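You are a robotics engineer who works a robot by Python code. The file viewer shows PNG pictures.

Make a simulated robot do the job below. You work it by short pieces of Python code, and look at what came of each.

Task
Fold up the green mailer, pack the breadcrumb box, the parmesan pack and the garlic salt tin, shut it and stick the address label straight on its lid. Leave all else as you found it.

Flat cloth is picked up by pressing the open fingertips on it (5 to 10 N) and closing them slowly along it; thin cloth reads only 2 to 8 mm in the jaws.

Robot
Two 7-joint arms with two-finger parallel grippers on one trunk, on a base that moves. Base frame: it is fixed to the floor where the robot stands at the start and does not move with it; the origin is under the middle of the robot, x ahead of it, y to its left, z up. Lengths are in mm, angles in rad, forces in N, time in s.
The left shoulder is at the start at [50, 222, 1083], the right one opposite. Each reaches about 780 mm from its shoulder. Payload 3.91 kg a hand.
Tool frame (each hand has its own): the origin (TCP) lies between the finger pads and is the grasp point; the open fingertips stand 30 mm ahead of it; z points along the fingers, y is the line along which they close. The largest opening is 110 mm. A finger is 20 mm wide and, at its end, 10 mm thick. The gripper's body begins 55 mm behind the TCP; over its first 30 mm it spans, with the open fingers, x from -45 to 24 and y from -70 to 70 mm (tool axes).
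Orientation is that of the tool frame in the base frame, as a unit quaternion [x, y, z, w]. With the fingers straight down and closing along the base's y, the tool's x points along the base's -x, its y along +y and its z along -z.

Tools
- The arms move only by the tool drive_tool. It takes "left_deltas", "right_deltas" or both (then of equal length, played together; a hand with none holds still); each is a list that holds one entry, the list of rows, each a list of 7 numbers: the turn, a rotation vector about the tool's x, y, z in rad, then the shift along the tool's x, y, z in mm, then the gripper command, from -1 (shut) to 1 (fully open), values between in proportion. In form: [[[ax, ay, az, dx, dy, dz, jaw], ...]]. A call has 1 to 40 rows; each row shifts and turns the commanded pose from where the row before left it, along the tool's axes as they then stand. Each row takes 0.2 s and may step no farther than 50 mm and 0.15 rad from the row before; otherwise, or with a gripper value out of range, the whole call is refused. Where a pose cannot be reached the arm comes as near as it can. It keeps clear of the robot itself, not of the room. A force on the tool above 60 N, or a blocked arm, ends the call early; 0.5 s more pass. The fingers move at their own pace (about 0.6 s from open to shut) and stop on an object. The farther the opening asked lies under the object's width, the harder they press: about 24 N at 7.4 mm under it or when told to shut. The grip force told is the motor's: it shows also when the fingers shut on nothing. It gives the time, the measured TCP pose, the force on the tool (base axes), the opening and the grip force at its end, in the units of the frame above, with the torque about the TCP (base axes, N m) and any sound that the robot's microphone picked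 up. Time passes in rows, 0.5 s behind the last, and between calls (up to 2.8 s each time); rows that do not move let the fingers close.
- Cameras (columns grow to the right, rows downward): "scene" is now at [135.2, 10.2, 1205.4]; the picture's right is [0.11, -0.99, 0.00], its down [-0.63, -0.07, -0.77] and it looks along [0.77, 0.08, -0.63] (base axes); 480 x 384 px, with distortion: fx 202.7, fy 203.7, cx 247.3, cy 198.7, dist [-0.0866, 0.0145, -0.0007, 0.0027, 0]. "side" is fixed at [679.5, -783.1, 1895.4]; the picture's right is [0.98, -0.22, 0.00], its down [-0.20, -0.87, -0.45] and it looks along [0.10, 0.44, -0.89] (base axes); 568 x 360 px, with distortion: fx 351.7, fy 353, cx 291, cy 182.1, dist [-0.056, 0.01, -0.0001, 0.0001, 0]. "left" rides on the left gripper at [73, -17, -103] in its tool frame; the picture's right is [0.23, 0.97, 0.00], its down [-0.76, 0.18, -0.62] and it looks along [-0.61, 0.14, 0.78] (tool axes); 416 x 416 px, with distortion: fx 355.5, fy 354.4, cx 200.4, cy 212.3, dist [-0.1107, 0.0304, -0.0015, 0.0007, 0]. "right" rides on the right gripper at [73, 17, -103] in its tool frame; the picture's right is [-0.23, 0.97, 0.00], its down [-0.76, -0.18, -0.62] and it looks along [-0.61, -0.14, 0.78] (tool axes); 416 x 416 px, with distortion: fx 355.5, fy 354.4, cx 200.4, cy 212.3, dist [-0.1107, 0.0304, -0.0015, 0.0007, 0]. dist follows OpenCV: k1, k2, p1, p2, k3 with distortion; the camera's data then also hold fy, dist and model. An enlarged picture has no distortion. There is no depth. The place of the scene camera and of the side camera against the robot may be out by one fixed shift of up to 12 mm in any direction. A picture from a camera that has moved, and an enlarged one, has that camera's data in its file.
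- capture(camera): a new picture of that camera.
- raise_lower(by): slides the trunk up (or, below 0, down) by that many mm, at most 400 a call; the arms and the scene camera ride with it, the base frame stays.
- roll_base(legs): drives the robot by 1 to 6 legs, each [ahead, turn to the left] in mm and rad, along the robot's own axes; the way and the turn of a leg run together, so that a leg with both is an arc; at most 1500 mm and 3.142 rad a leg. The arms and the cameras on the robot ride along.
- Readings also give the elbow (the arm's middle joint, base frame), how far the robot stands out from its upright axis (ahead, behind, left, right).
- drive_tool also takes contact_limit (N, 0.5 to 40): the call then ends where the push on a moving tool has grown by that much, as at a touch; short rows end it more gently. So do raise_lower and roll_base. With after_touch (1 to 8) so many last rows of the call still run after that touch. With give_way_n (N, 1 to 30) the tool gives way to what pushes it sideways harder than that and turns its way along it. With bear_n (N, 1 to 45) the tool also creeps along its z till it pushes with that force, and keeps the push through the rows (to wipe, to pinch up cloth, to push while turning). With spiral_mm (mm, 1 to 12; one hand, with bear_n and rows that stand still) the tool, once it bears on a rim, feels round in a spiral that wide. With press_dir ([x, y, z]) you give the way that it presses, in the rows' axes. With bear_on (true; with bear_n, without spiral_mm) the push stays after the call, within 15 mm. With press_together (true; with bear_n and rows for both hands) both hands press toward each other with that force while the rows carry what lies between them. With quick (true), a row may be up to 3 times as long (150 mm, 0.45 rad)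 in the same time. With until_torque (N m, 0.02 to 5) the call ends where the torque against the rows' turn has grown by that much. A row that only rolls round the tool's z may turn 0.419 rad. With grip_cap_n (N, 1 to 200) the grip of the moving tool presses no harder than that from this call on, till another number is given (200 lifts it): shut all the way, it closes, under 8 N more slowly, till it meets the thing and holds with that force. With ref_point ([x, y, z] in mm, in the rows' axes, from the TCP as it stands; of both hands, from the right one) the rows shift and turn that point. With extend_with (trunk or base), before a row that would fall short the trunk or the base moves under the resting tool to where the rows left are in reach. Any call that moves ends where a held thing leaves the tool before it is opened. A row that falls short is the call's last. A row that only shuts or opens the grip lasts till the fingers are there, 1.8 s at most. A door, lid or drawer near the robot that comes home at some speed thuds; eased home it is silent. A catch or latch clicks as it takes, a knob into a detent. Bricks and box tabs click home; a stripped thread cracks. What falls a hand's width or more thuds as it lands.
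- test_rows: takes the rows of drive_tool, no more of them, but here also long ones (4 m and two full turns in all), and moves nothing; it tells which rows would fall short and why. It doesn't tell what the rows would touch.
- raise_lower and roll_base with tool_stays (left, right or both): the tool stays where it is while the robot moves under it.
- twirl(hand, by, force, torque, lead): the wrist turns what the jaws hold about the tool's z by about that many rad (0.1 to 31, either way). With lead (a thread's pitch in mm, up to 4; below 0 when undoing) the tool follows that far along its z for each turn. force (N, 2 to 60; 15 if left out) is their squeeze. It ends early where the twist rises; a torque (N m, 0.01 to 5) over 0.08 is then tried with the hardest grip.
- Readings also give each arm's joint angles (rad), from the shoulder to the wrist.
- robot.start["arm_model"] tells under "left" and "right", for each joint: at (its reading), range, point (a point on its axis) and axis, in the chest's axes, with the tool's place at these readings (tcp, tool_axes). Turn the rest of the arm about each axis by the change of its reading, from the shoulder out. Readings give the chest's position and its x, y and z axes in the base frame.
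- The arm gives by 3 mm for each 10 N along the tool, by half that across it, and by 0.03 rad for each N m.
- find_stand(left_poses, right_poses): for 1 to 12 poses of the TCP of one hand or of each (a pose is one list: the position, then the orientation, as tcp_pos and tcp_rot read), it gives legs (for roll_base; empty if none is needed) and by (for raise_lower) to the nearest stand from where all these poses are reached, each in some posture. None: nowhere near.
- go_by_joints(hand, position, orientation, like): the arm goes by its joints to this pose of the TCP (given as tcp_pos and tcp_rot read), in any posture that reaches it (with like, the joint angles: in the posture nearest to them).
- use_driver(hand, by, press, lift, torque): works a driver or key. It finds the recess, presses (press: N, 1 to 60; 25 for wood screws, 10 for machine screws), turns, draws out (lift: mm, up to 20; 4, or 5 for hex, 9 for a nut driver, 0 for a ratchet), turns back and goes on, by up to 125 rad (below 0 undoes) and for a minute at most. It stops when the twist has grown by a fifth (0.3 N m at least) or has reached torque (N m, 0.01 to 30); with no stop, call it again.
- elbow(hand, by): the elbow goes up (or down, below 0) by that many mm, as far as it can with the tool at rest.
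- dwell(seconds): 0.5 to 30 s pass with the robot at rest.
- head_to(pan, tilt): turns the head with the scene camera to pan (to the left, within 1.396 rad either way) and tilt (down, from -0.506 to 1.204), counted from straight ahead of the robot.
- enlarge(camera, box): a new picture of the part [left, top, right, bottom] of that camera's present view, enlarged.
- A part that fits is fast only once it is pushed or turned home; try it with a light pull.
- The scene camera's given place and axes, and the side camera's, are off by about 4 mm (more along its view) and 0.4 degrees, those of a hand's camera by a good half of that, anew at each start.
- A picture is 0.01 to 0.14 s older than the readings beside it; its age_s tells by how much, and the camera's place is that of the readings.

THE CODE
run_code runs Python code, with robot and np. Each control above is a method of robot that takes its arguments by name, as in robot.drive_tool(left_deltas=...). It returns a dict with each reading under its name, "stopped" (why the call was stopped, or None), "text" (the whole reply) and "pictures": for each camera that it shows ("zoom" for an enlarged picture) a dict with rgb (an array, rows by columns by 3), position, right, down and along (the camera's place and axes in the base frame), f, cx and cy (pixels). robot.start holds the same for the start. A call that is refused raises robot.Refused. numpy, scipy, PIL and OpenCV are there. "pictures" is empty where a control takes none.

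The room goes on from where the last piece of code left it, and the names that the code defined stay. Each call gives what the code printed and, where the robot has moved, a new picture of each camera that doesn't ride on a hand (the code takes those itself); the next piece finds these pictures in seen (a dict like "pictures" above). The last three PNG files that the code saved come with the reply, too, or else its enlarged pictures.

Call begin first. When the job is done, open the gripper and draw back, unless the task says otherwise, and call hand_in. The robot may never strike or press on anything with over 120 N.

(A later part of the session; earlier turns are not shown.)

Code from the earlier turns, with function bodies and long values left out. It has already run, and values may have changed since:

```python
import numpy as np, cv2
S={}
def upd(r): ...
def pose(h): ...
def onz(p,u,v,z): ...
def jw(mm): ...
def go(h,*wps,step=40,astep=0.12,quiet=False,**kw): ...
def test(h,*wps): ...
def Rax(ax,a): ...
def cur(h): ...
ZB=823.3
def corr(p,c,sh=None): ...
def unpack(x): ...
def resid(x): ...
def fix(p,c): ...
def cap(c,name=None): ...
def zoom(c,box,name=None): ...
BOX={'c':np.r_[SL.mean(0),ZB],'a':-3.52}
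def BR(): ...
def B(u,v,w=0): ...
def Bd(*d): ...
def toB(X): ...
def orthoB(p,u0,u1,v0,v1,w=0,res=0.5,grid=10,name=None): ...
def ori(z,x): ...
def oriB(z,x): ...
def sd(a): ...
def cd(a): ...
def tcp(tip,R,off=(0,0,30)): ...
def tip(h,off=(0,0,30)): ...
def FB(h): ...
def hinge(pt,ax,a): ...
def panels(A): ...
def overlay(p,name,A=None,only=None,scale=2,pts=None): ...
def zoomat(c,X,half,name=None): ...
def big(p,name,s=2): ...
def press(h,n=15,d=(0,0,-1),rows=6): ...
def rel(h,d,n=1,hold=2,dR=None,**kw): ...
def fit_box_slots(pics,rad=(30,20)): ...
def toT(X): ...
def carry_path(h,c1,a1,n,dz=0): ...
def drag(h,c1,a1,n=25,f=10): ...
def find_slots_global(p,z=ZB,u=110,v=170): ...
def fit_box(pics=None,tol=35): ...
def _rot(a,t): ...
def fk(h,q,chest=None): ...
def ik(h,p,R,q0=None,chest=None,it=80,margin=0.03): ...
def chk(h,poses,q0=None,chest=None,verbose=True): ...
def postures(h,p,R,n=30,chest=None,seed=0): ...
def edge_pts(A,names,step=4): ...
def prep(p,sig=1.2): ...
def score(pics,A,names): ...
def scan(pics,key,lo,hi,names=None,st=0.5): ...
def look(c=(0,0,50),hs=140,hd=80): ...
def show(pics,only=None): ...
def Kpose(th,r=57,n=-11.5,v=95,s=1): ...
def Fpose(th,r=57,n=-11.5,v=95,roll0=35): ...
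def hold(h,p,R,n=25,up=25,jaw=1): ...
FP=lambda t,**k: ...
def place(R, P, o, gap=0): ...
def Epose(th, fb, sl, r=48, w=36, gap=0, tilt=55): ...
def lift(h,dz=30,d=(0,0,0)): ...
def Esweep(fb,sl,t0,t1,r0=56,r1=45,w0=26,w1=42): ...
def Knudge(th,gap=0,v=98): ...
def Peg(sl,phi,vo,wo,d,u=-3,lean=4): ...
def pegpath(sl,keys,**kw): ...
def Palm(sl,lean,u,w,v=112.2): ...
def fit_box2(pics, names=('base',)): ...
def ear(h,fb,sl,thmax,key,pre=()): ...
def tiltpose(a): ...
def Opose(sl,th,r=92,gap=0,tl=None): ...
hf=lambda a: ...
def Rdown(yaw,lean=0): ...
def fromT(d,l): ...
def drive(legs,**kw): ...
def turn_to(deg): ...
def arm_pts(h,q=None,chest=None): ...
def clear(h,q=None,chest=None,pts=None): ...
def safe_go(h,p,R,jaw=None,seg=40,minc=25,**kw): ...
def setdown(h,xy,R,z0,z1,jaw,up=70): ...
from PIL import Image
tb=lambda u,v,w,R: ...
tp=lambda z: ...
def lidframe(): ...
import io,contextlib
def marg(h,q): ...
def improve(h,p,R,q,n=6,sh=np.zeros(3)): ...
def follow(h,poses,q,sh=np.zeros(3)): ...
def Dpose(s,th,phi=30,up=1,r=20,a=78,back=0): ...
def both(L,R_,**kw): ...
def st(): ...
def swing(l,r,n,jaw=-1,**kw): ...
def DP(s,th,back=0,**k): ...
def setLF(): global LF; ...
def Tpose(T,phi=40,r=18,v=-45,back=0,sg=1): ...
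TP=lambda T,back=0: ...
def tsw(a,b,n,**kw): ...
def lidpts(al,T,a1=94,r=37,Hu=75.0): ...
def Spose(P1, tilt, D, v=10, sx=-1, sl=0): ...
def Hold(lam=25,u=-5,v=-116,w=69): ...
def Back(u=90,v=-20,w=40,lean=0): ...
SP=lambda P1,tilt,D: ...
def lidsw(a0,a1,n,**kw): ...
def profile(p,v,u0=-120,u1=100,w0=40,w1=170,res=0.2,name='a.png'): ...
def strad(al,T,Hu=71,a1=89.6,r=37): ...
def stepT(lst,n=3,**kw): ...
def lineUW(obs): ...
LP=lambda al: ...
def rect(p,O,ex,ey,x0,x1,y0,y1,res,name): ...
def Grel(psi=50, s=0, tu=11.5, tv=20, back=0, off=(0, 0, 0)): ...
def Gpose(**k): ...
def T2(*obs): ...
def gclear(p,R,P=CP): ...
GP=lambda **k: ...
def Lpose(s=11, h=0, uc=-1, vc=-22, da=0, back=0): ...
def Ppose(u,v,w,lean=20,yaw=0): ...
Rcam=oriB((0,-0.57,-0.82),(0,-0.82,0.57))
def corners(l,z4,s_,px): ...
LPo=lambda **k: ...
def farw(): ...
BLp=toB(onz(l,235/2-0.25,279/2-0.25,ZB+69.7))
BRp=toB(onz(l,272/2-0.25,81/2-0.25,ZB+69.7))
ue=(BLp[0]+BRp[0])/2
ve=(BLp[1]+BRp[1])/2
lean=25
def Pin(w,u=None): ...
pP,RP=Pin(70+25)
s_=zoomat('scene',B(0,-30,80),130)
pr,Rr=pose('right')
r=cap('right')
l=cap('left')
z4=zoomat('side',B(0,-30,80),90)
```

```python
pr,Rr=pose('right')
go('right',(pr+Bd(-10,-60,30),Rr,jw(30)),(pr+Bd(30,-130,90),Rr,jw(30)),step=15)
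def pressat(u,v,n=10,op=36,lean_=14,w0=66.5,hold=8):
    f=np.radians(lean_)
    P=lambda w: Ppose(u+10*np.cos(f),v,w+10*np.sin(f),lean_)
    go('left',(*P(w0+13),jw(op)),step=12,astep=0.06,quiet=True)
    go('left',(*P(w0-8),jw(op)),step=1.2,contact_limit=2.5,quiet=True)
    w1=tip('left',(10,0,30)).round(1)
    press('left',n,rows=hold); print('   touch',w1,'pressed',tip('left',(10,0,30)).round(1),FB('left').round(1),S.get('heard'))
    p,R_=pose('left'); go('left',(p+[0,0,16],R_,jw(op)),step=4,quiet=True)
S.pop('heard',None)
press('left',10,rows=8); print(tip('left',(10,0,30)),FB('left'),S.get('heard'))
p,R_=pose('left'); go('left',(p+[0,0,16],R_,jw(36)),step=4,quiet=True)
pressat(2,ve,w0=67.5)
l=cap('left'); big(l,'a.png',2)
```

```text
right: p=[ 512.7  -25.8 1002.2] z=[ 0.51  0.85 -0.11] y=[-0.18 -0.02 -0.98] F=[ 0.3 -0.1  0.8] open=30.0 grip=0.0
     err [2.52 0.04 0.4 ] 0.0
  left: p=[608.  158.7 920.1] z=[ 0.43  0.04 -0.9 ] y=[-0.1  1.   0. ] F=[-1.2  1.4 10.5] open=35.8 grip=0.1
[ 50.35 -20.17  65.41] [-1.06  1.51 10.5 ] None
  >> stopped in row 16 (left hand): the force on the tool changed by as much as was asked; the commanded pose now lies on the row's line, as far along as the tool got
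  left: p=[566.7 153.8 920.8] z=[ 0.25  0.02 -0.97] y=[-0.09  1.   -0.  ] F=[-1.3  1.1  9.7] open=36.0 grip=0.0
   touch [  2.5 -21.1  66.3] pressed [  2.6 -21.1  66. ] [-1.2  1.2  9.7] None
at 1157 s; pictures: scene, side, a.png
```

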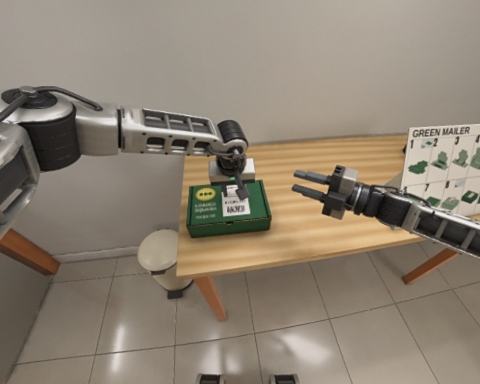

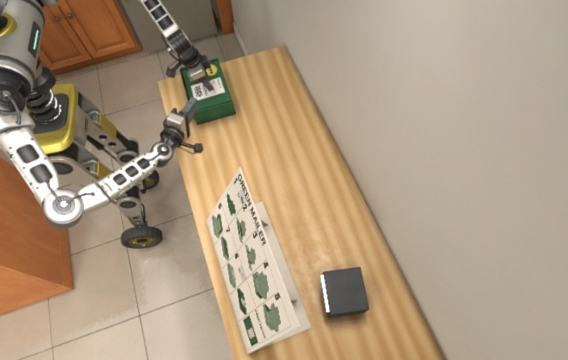

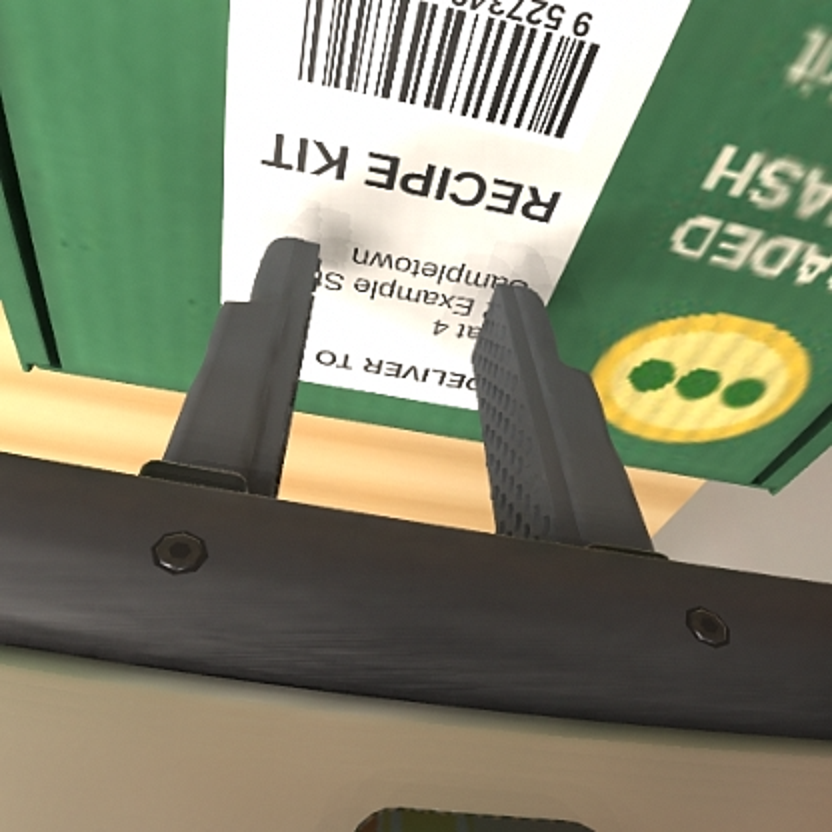

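```python
pressat(-47,ve,op=48,lean_=6,w0=66)
pressat(-22,ve,op=14,lean_=6,w0=66.5)
pressat(26,ve,op=14,lean_=12,w0=67.5)
pressat(50,ve,op=48,lean_=16,w0=68)
p,R_=pose('left')
go('left',(p+[-20,20,70],R_,jw(60)),step=20,quiet=True)
pC=tcp(B(14,15,205),Rcam)
go('left',(pC,Rcam,1),step=25,astep=0.1)
l=cap('left'); big(l,'a.png',2)
orthoB(l,-100,100,-130,130,w=67.3,res=0.25,grid=10,name='b.png')
r=zoomat('right',B(0,-60,50),110); big(r,'c.png',2)
```

```text
>> stopped in row 14 (left hand): the force on the tool changed by as much as was asked; the commanded pose now lies on the row's line, as far along as the tool got
  left: p=[523.3 148.3 917.7] z=[ 0.1   0.01 -0.99] y=[-0.1   0.99 -0.  ] F=[-1.1  2.  10.3] open=48.0 grip=0.2
   touch [-45.7 -22.3  64. ] pressed [-45.7 -22.3  63.5] [-0.9  2.1 10.3] None
  >> stopped in row 14 (left hand): the force on the tool changed by as much as was asked; the commanded pose now lies on the row's line, as far along as the tool got
  left: p=[546.4 150.3 918.1] z=[ 0.1   0.01 -0.99] y=[-0.1  1.   0. ] F=[-1.8  1.7 10.1] open=14.0 grip=0.1
   touch [-22.7 -22.5  64.3] pressed [-22.6 -22.5  64. ] [-1.6  1.9 10.1] None
  >> stopped in row 16 (left hand): the force on the tool changed by as much as was asked; the commanded pose now lies on the row's line, as far along as the tool got
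  left: p=[591.1 155.8 922.1] z=[ 0.21  0.02 -0.98] y=[-0.1   0.99 -0.  ] F=[-1.6  0.9  9.5] open=14.0 grip=0.1
   touch [ 25.8 -21.4  67.7] pressed [ 25.9 -21.4  67.4] [-1.5  1.1  9.5] None
  >> stopped in row 14 (left hand): the force on the tool changed by as much as was asked; the commanded pose now lies on the row's line, as far along as the tool got
  left: p=[613.4 157.4 921.7] z=[ 0.28  0.03 -0.96] y=[-0.1  1.   0. ] F=[-1.3  2.2  9.9] open=47.8 grip=0.0
   touch [ 50.5 -21.9  67.3] pressed [ 50.5 -22.   66.8] [-1.1  2.3  9.9] None
  left: p=[ 571.7  208.  1050.9] z=[ 0.05 -0.57 -0.82] y=[-1.   -0.09 -0.  ] F=[-0.5  0.   0.4] open=110.1 grip=0.1
at 1193 s; pictures: scene, side, a.png, b.png, c.png
```

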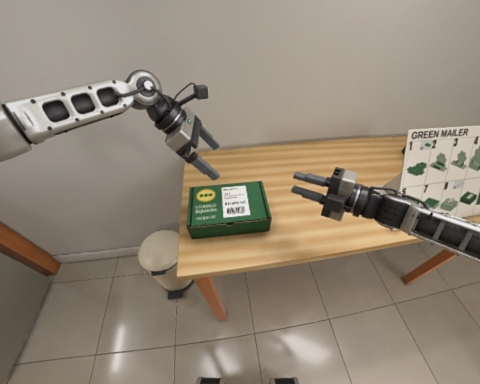

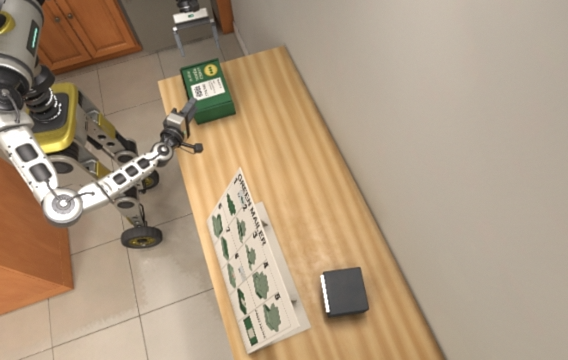

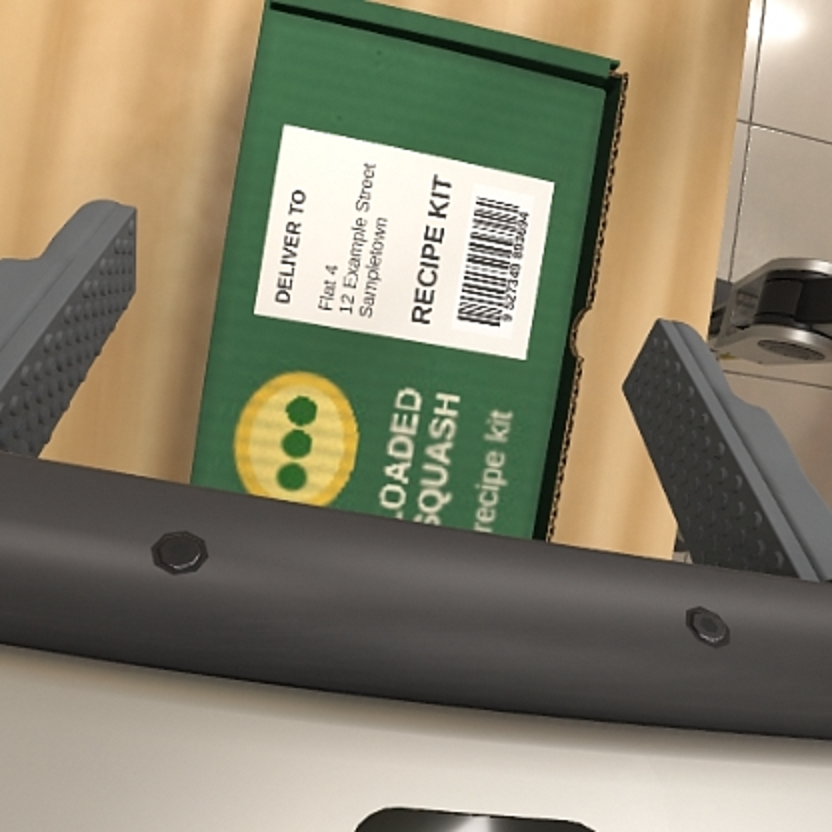

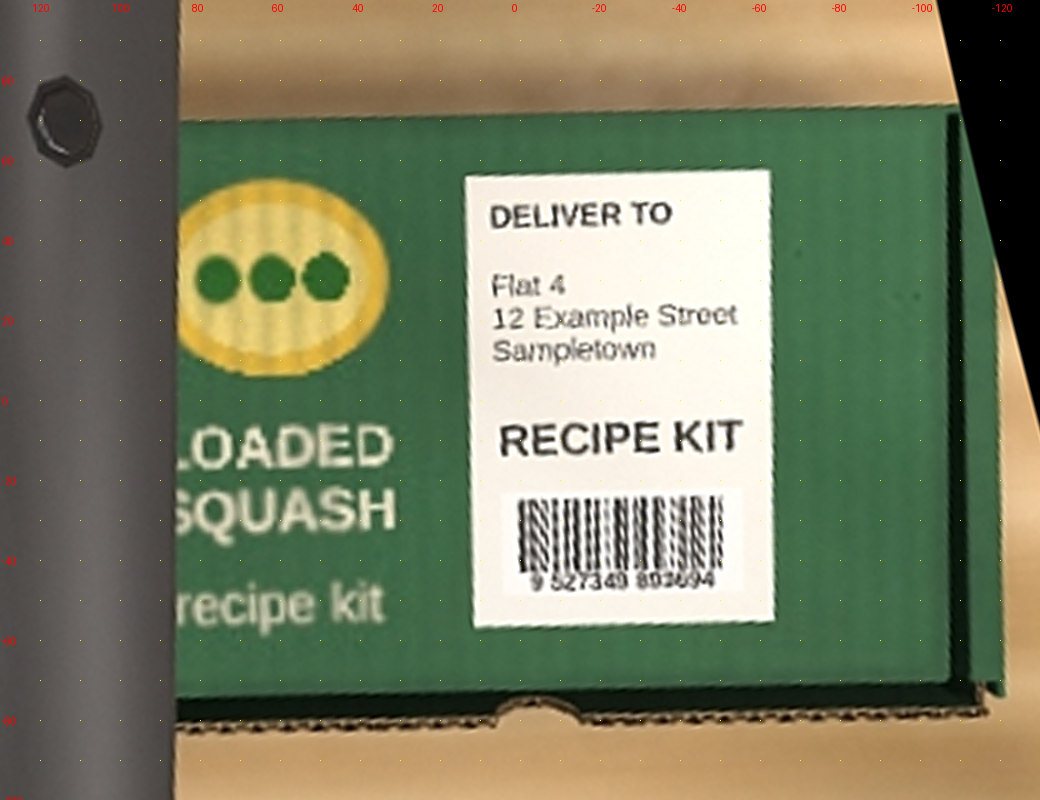

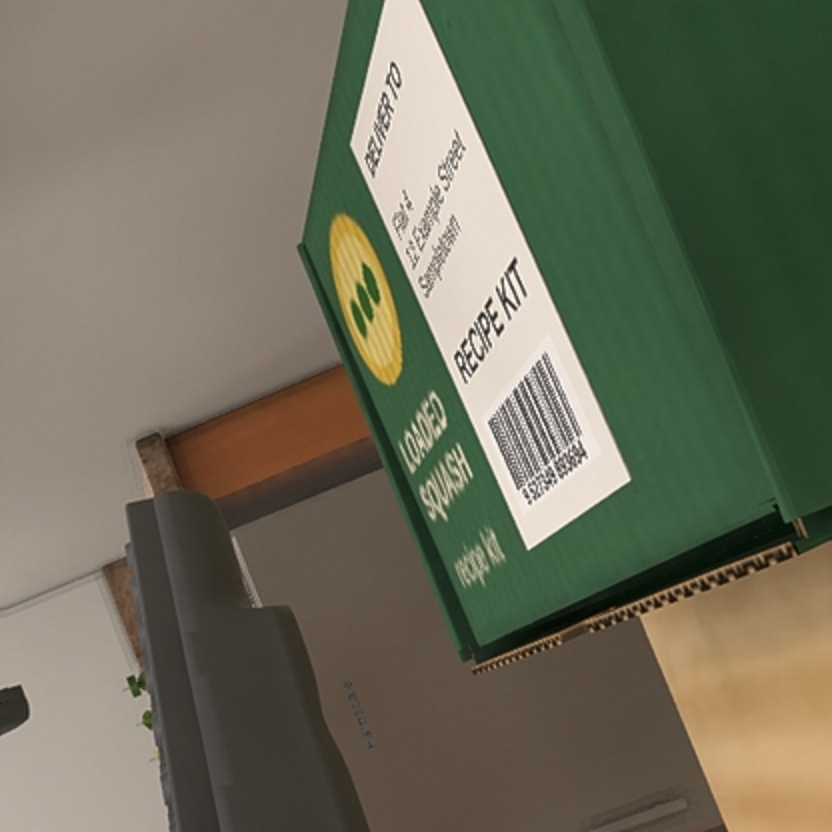

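```python
BOX['c']=BOX['c']+Bd(-1.8,-5.3,0); BOX['a']+=1.15
orthoB(l,-100,100,-130,130,w=67.3,res=0.25,grid=10,name='a.png')
def spine(s,n=20):
    sl=-6
    R=oriB((0,np.sin(np.radians(sl))*1,-np.cos(np.radians(sl))),(0,-np.cos(np.radians(sl)),-np.sin(np.radians(sl))*1)) if False else Rdown(BOX['a']+90,0)
    P=lambda w: (tcp(B(-8,s*113.5,w),R),R)
    go('left',(*P(110),jw(56)),step=25,astep=0.1,quiet=True)
    go('left',(*P(80),jw(56)),step=10,quiet=True)
    go('left',(*P(60),jw(56)),step=1.2,contact_limit=2.5,quiet=True)
    w1=tip('left').round(1); S.pop('heard',None)
    press('left',n,rows=8); print('   touch',w1,'pressed',tip('left').round(1),FB('left').round(1),S['left_wrist_torque'],S.get('heard'))
    p,R_=pose('left'); go('left',(p+[0,0,30],R_,jw(56)),step=6,quiet=True)
Rs=Rdown(BOX['a']+90,0)
test('left',(tcp(B(-8,113,110),Rs),Rs,0),(tcp(B(-8,113,66),Rs),Rs,0))
test('left',(tcp(B(-8,-113,110),Rs),Rs,0),(tcp(B(-8,-113,66),Rs),Rs,0))
spine(1)
s_=zoomat('scene',B(0,0,60),130); big(s_,'b.png',2)
```

```text
3 rows: every row is in reach
3 rows: every row is in reach
  >> stopped in row 11 (left hand): the force on the tool changed by as much as was asked; the commanded pose now lies on the row's line, as far along as the tool got
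  left: p=[536.5 278.1 920.5] z=[ 0. -0. -1.] y=[-0.99 -0.12 -0.  ] F=[-2.   1.8 20.3] open=56.1 grip=0.1
     err [ 0.4 -0.7 -2.7] 0.005
   touch [ -9.4 111.9  69.9] pressed [ -8.9 111.1  67.2] [-1.8  2.  20.3] [0.04, 0.28, -0.04] None
at 1202 s; pictures: scene, side, a.png, b.png
```

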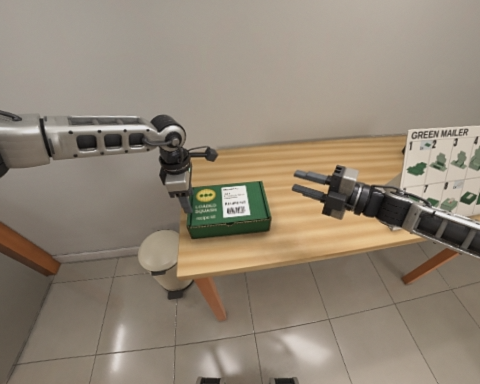

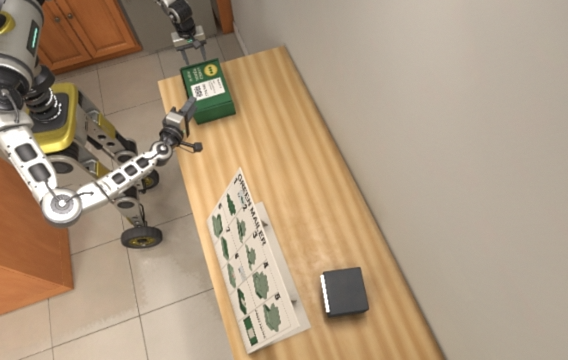

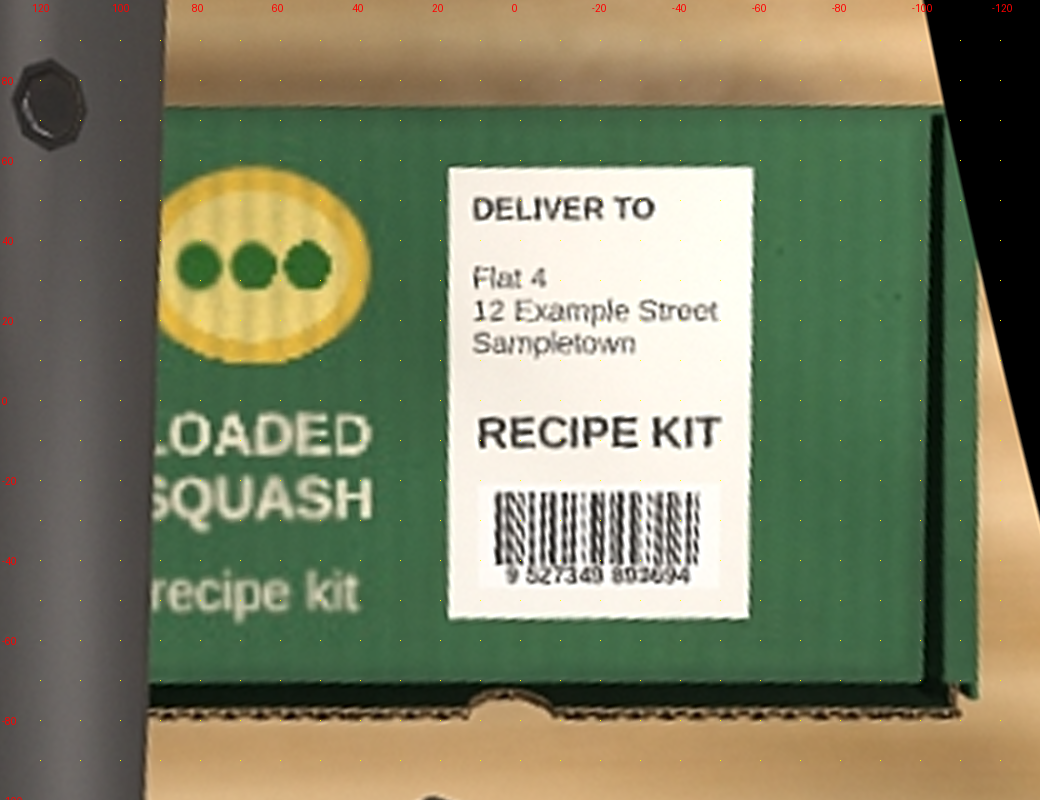

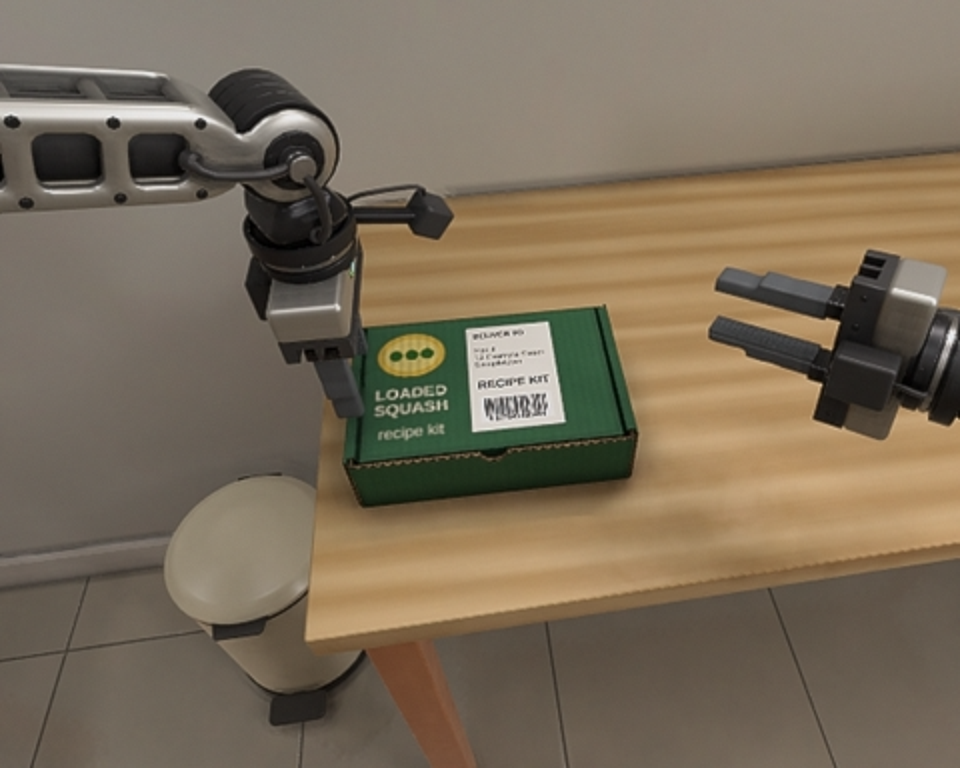

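```python
pr,Rr=pose('right')
go('right',(pr+Bd(-70,-120,60),Rr,jw(60)),step=20); print(clear('right'),toB(pose('right')[0]))
def sptouch(s,u=-8):
    P=lambda w: (tcp(B(u,s*113.5,w),Rs),Rs)
    go('left',(*P(100),jw(56)),step=25,astep=0.1,quiet=True)
    go('left',(*P(76),jw(56)),step=8,quiet=True)
    go('left',(*P(60),jw(56)),step=0.7,contact_limit=2,quiet=True)
    out=[tip('left').round(1)]
    return out
def sppress(ns):
    S.pop('heard',None); out=[]
    for n in ns:
        with contextlib.redirect_stdout(io.StringIO()): press('left',n,rows=6)
        out.append((n,round(float(tip('left')[2]),1),round(float(FB('left')[2]),1),S.get('heard')))
    p,R_=pose('left'); go('left',(p+[0,0,30],R_,jw(56)),step=6,quiet=True); return out
print('L',sptouch(1),sppress((3,10,22,3)))
print('R',sptouch(-1),sppress((3,10,22,3)))
```

```text
right: p=[ 458.  -152.  1066.6] z=[ 0.51  0.85 -0.11] y=[-0.18 -0.02 -0.98] F=[ 0.2 -0.3  0.1] open=59.9 grip=0.0
     err [ 1.87  1.21 -2.1 ] 0.003
(114, 41) [-137.6  -306.71  243.3 ]
  >> stopped in row 13 (left hand): the force on the tool changed by as much as was asked; the commanded pose now lies on the row's line, as far along as the tool got
L [array([ -7.5, 114.9,  69. ])] [(3, 68.2, 4.3, None), (10, 67.6, 9.8, None), (22, 67.4, 21.0, None), (3, 67.4, 4.5, None)]
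  >> stopped in row 14 (left hand): the force on the tool changed by as much as was asked; the commanded pose now lies on the row's line, as far along as the tool got
R [array([  -6.5, -113.3,   69.2])] [(3, 68.5, 3.2, None), (10, 68.3, 9.2, None), (22, 68.2, 21.3, None), (3, 68.5, 4.2, None)]
at 1231 s; pictures: scene, side
```

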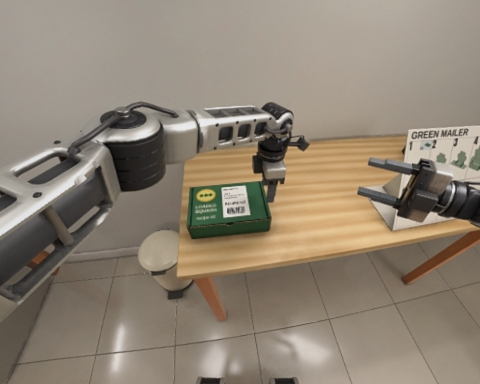

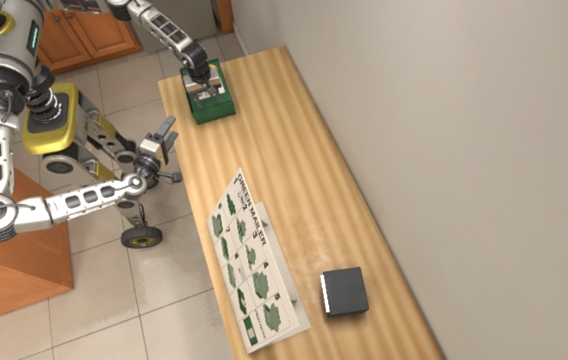

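```python
f=np.radians(12)
P=lambda w,dv=0: Ppose(10+10*np.cos(f),-21+dv,w+10*np.sin(f),12)
go('left',(*P(120),jw(24)),step=20,astep=0.1,quiet=True)
go('left',(*P(78),jw(24)),step=10,quiet=True)
go('left',(*P(60),jw(24)),step=0.7,contact_limit=2,quiet=True)
press('left',2.5,rows=5)
la=cap('left'); pa=tip('left')
rr=robot.drive_tool(left_deltas=[[[0,0,0,0,0.5,0,jw(24)]]*12+[[0,0,0,0,0,0,jw(24)]]*2],bear_n=2.5,press_dir=(pose('left')[1].T@[0,0,-1.]).tolist()); upd(rr)
lb=cap('left'); print(pa,tip('left'),FB('left'))
orthoB(la,-30,80,-115,115,w=67,res=0.25,grid=10,name='a.png'); orthoB(lb,-30,80,-115,115,w=67,res=0.25,grid=10,name='b.png')
p,R_=pose('left'); go('left',(p+[0,0,20],R_,jw(24)),step=5,quiet=True)
```

```text
>> stopped in row 22 (left hand): the force on the tool changed by as much as was asked; the commanded pose now lies on the row's line, as far along as the tool got
  left: p=[574.  151.8 921.1] z=[ 0.2   0.02 -0.98] y=[-0.12  0.99 -0.  ] F=[-0.2  0.2  2.2] open=24.0 grip=0.1
[ 19.55 -18.7   68.44] [ 19.4  -14.34  68.79] [-0.34 -1.17  3.4 ]
at 1246 s; pictures: scene, side, a.png, b.png
```

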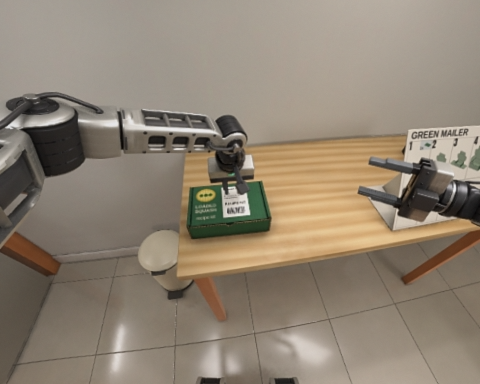

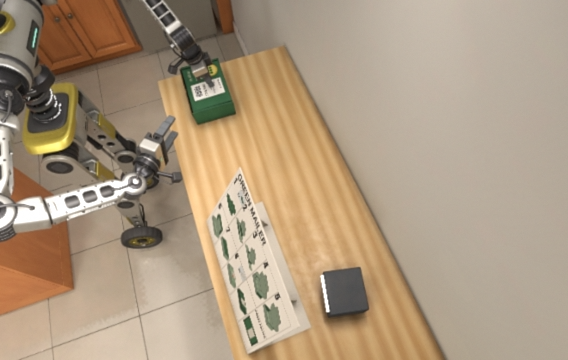

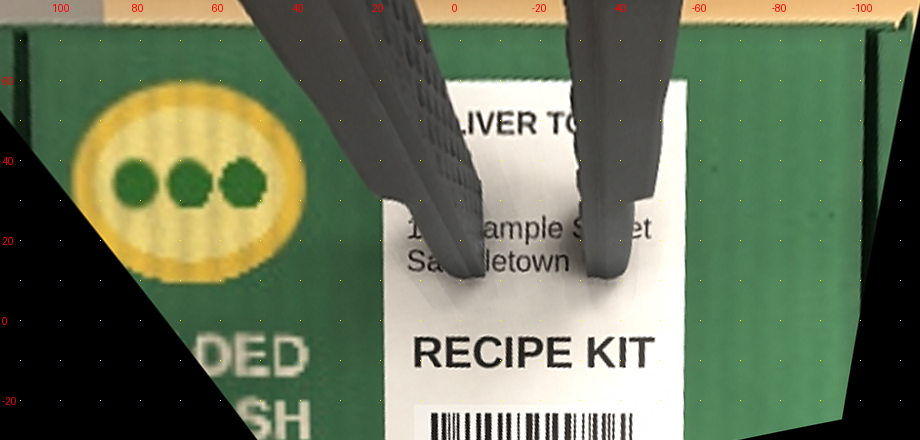

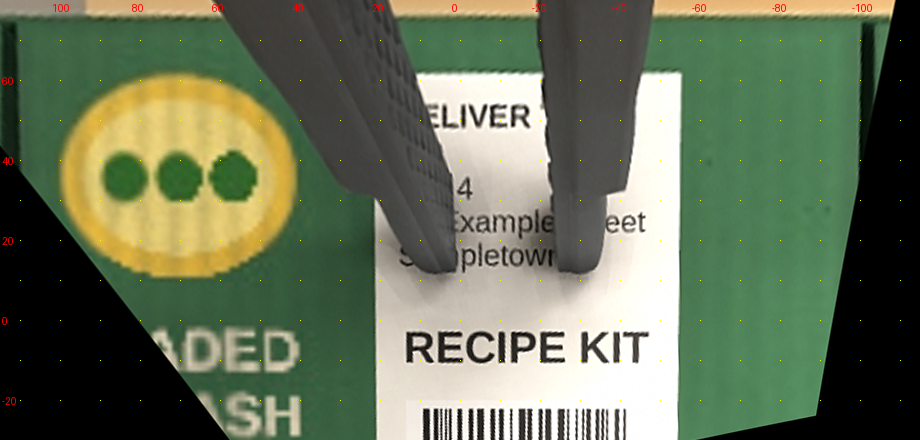

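```python
pressat(0,-18,n=15,op=24,lean_=8,w0=67,hold=10)
p,R_=pose('left')
go('left',(p+[-10,10,80],R_,1),step=20,quiet=True)
pC=tcp(B(14,25,235),Rcam)
go('left',(pC,Rcam,1),step=25,astep=0.1)
l=cap('left'); orthoB(l,-100,100,-130,130,w=67.3,res=0.25,grid=10,name='a.png')
Rl=Rdown(30,12)
go('left',(np.array([400,400,1100.]),Rl,1),step=30,astep=0.1)
pr,Rr=pose('right'); go('right',(pr+[-30,-10,30],Rr,1),step=15)
upd(robot.dwell(seconds=10))
s_=zoomat('scene',B(0,0,40),130); big(s_,'b.png',2)
q=cap('side'); q0=robot.start['pictures']['side']
Image.fromarray(np.vstack([q0['rgb'],q['rgb']])).resize((852,1080)).save('c.png')
```

```text
>> stopped in row 14 (left hand): the force on the tool changed by as much as was asked; the commanded pose now lies on the row's line, as far along as the tool got
  left: p=[565.5 152.7 920.7] z=[ 0.14  0.01 -0.99] y=[-0.12  0.99 -0.  ] F=[-2.6  1.  13.6] open=24.0 grip=0.0
   touch [ -0.3 -17.8  67.3] pressed [ -0.7 -16.9  66.3] [-2.5  1.3 13.6] None
  left: p=[ 567.5  212.9 1083.8] z=[ 0.05 -0.57 -0.82] y=[-0.99 -0.1   0.01] F=[-0.1 -0.4 -0.3] open=109.5 grip=0.0
  left: p=[ 402.9  401.1 1099.5] z=[ 0.18  0.1  -0.98] y=[-0.5   0.87 -0.  ] F=[ 0.3 -0.4 -0.6] open=109.5 grip=0.0
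     err [ 2.9  1.1 -0.5] 0.005
  right: p=[ 426.  -161.7 1108.9] z=[ 0.51  0.85 -0.11] y=[-0.18 -0.02 -0.98] F=[ 0.2 -0.4  0.1] open=110.1 grip=0.1
     err [-0.1  1.3  3.3] 0.002
at 1273 s; pictures: scene, side, a.png, b.png, c.png
```

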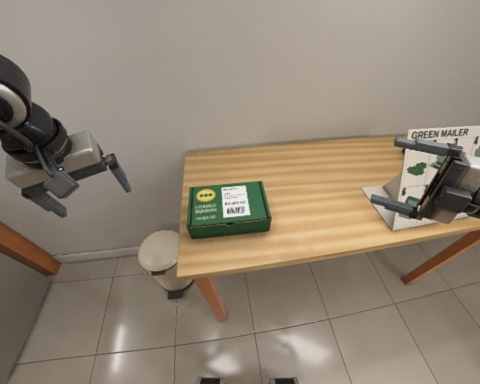

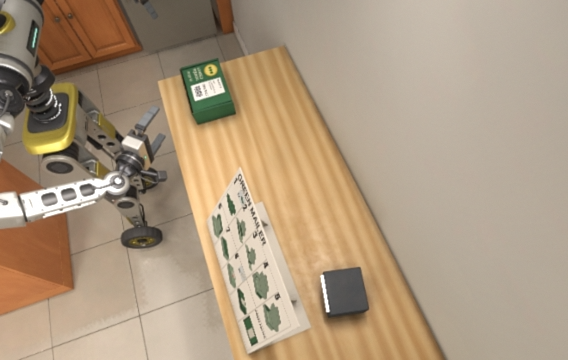

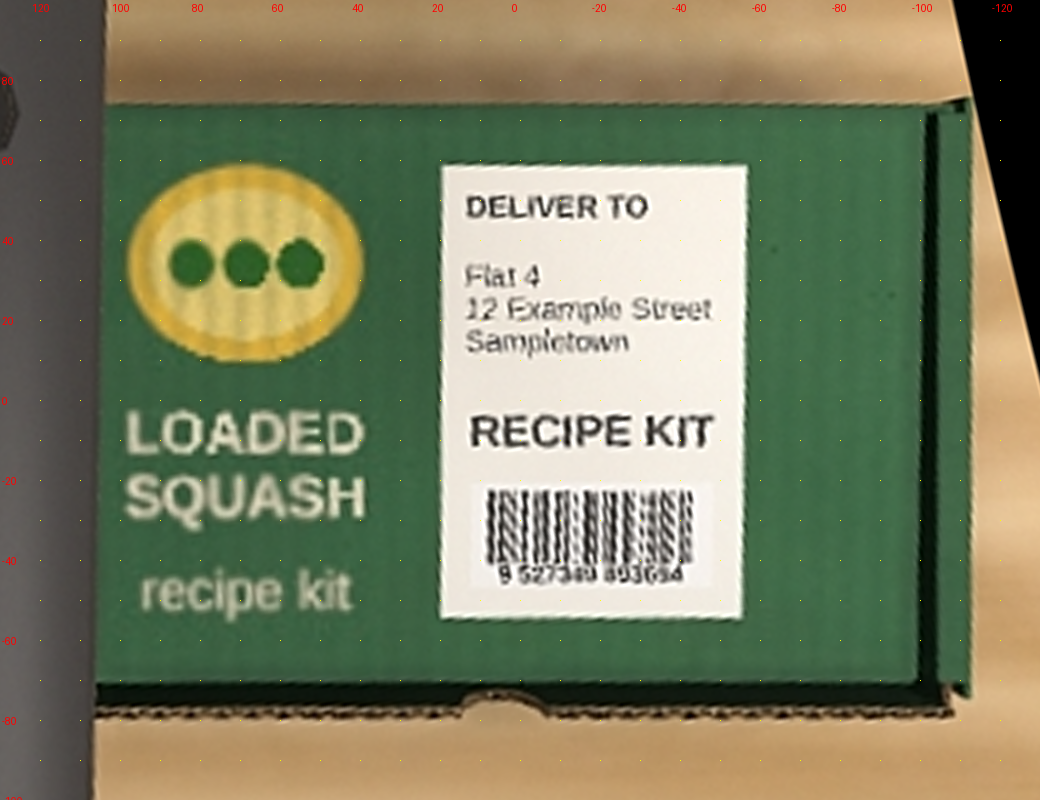

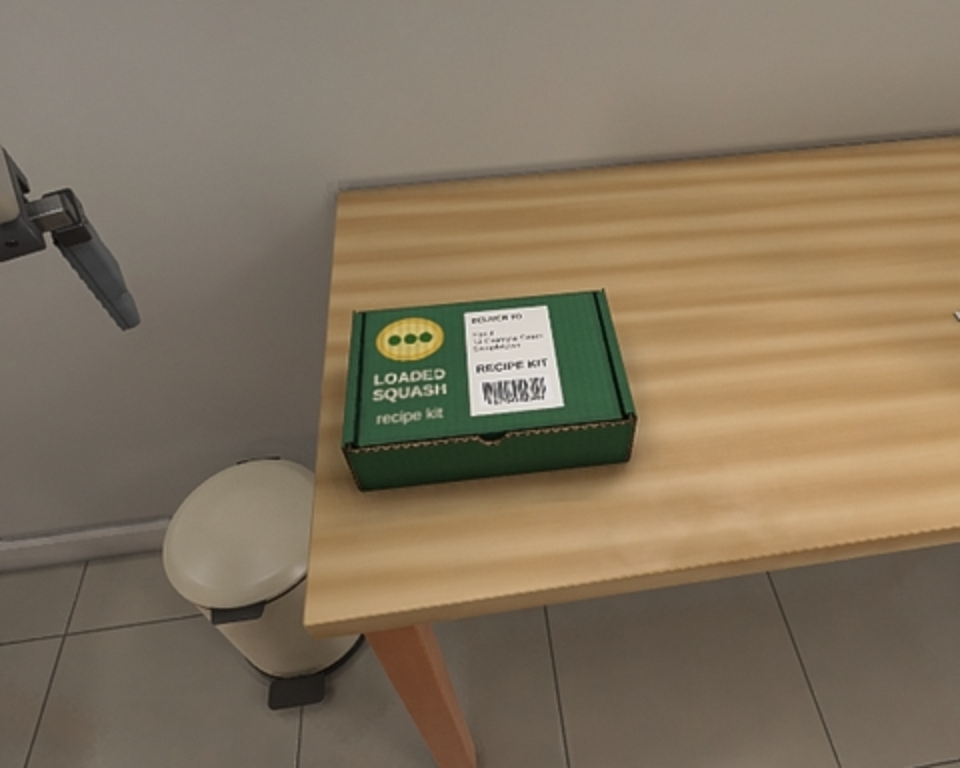

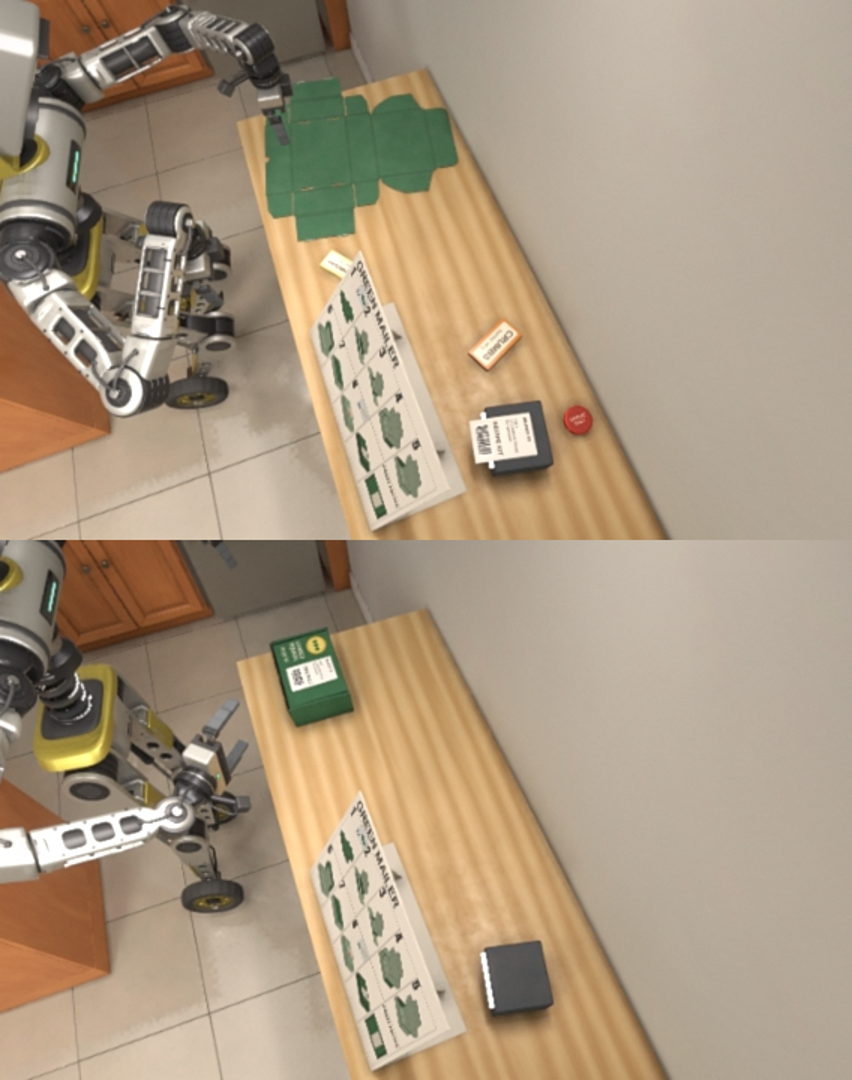

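Request:
hand_in()

```text
Handed in.
```

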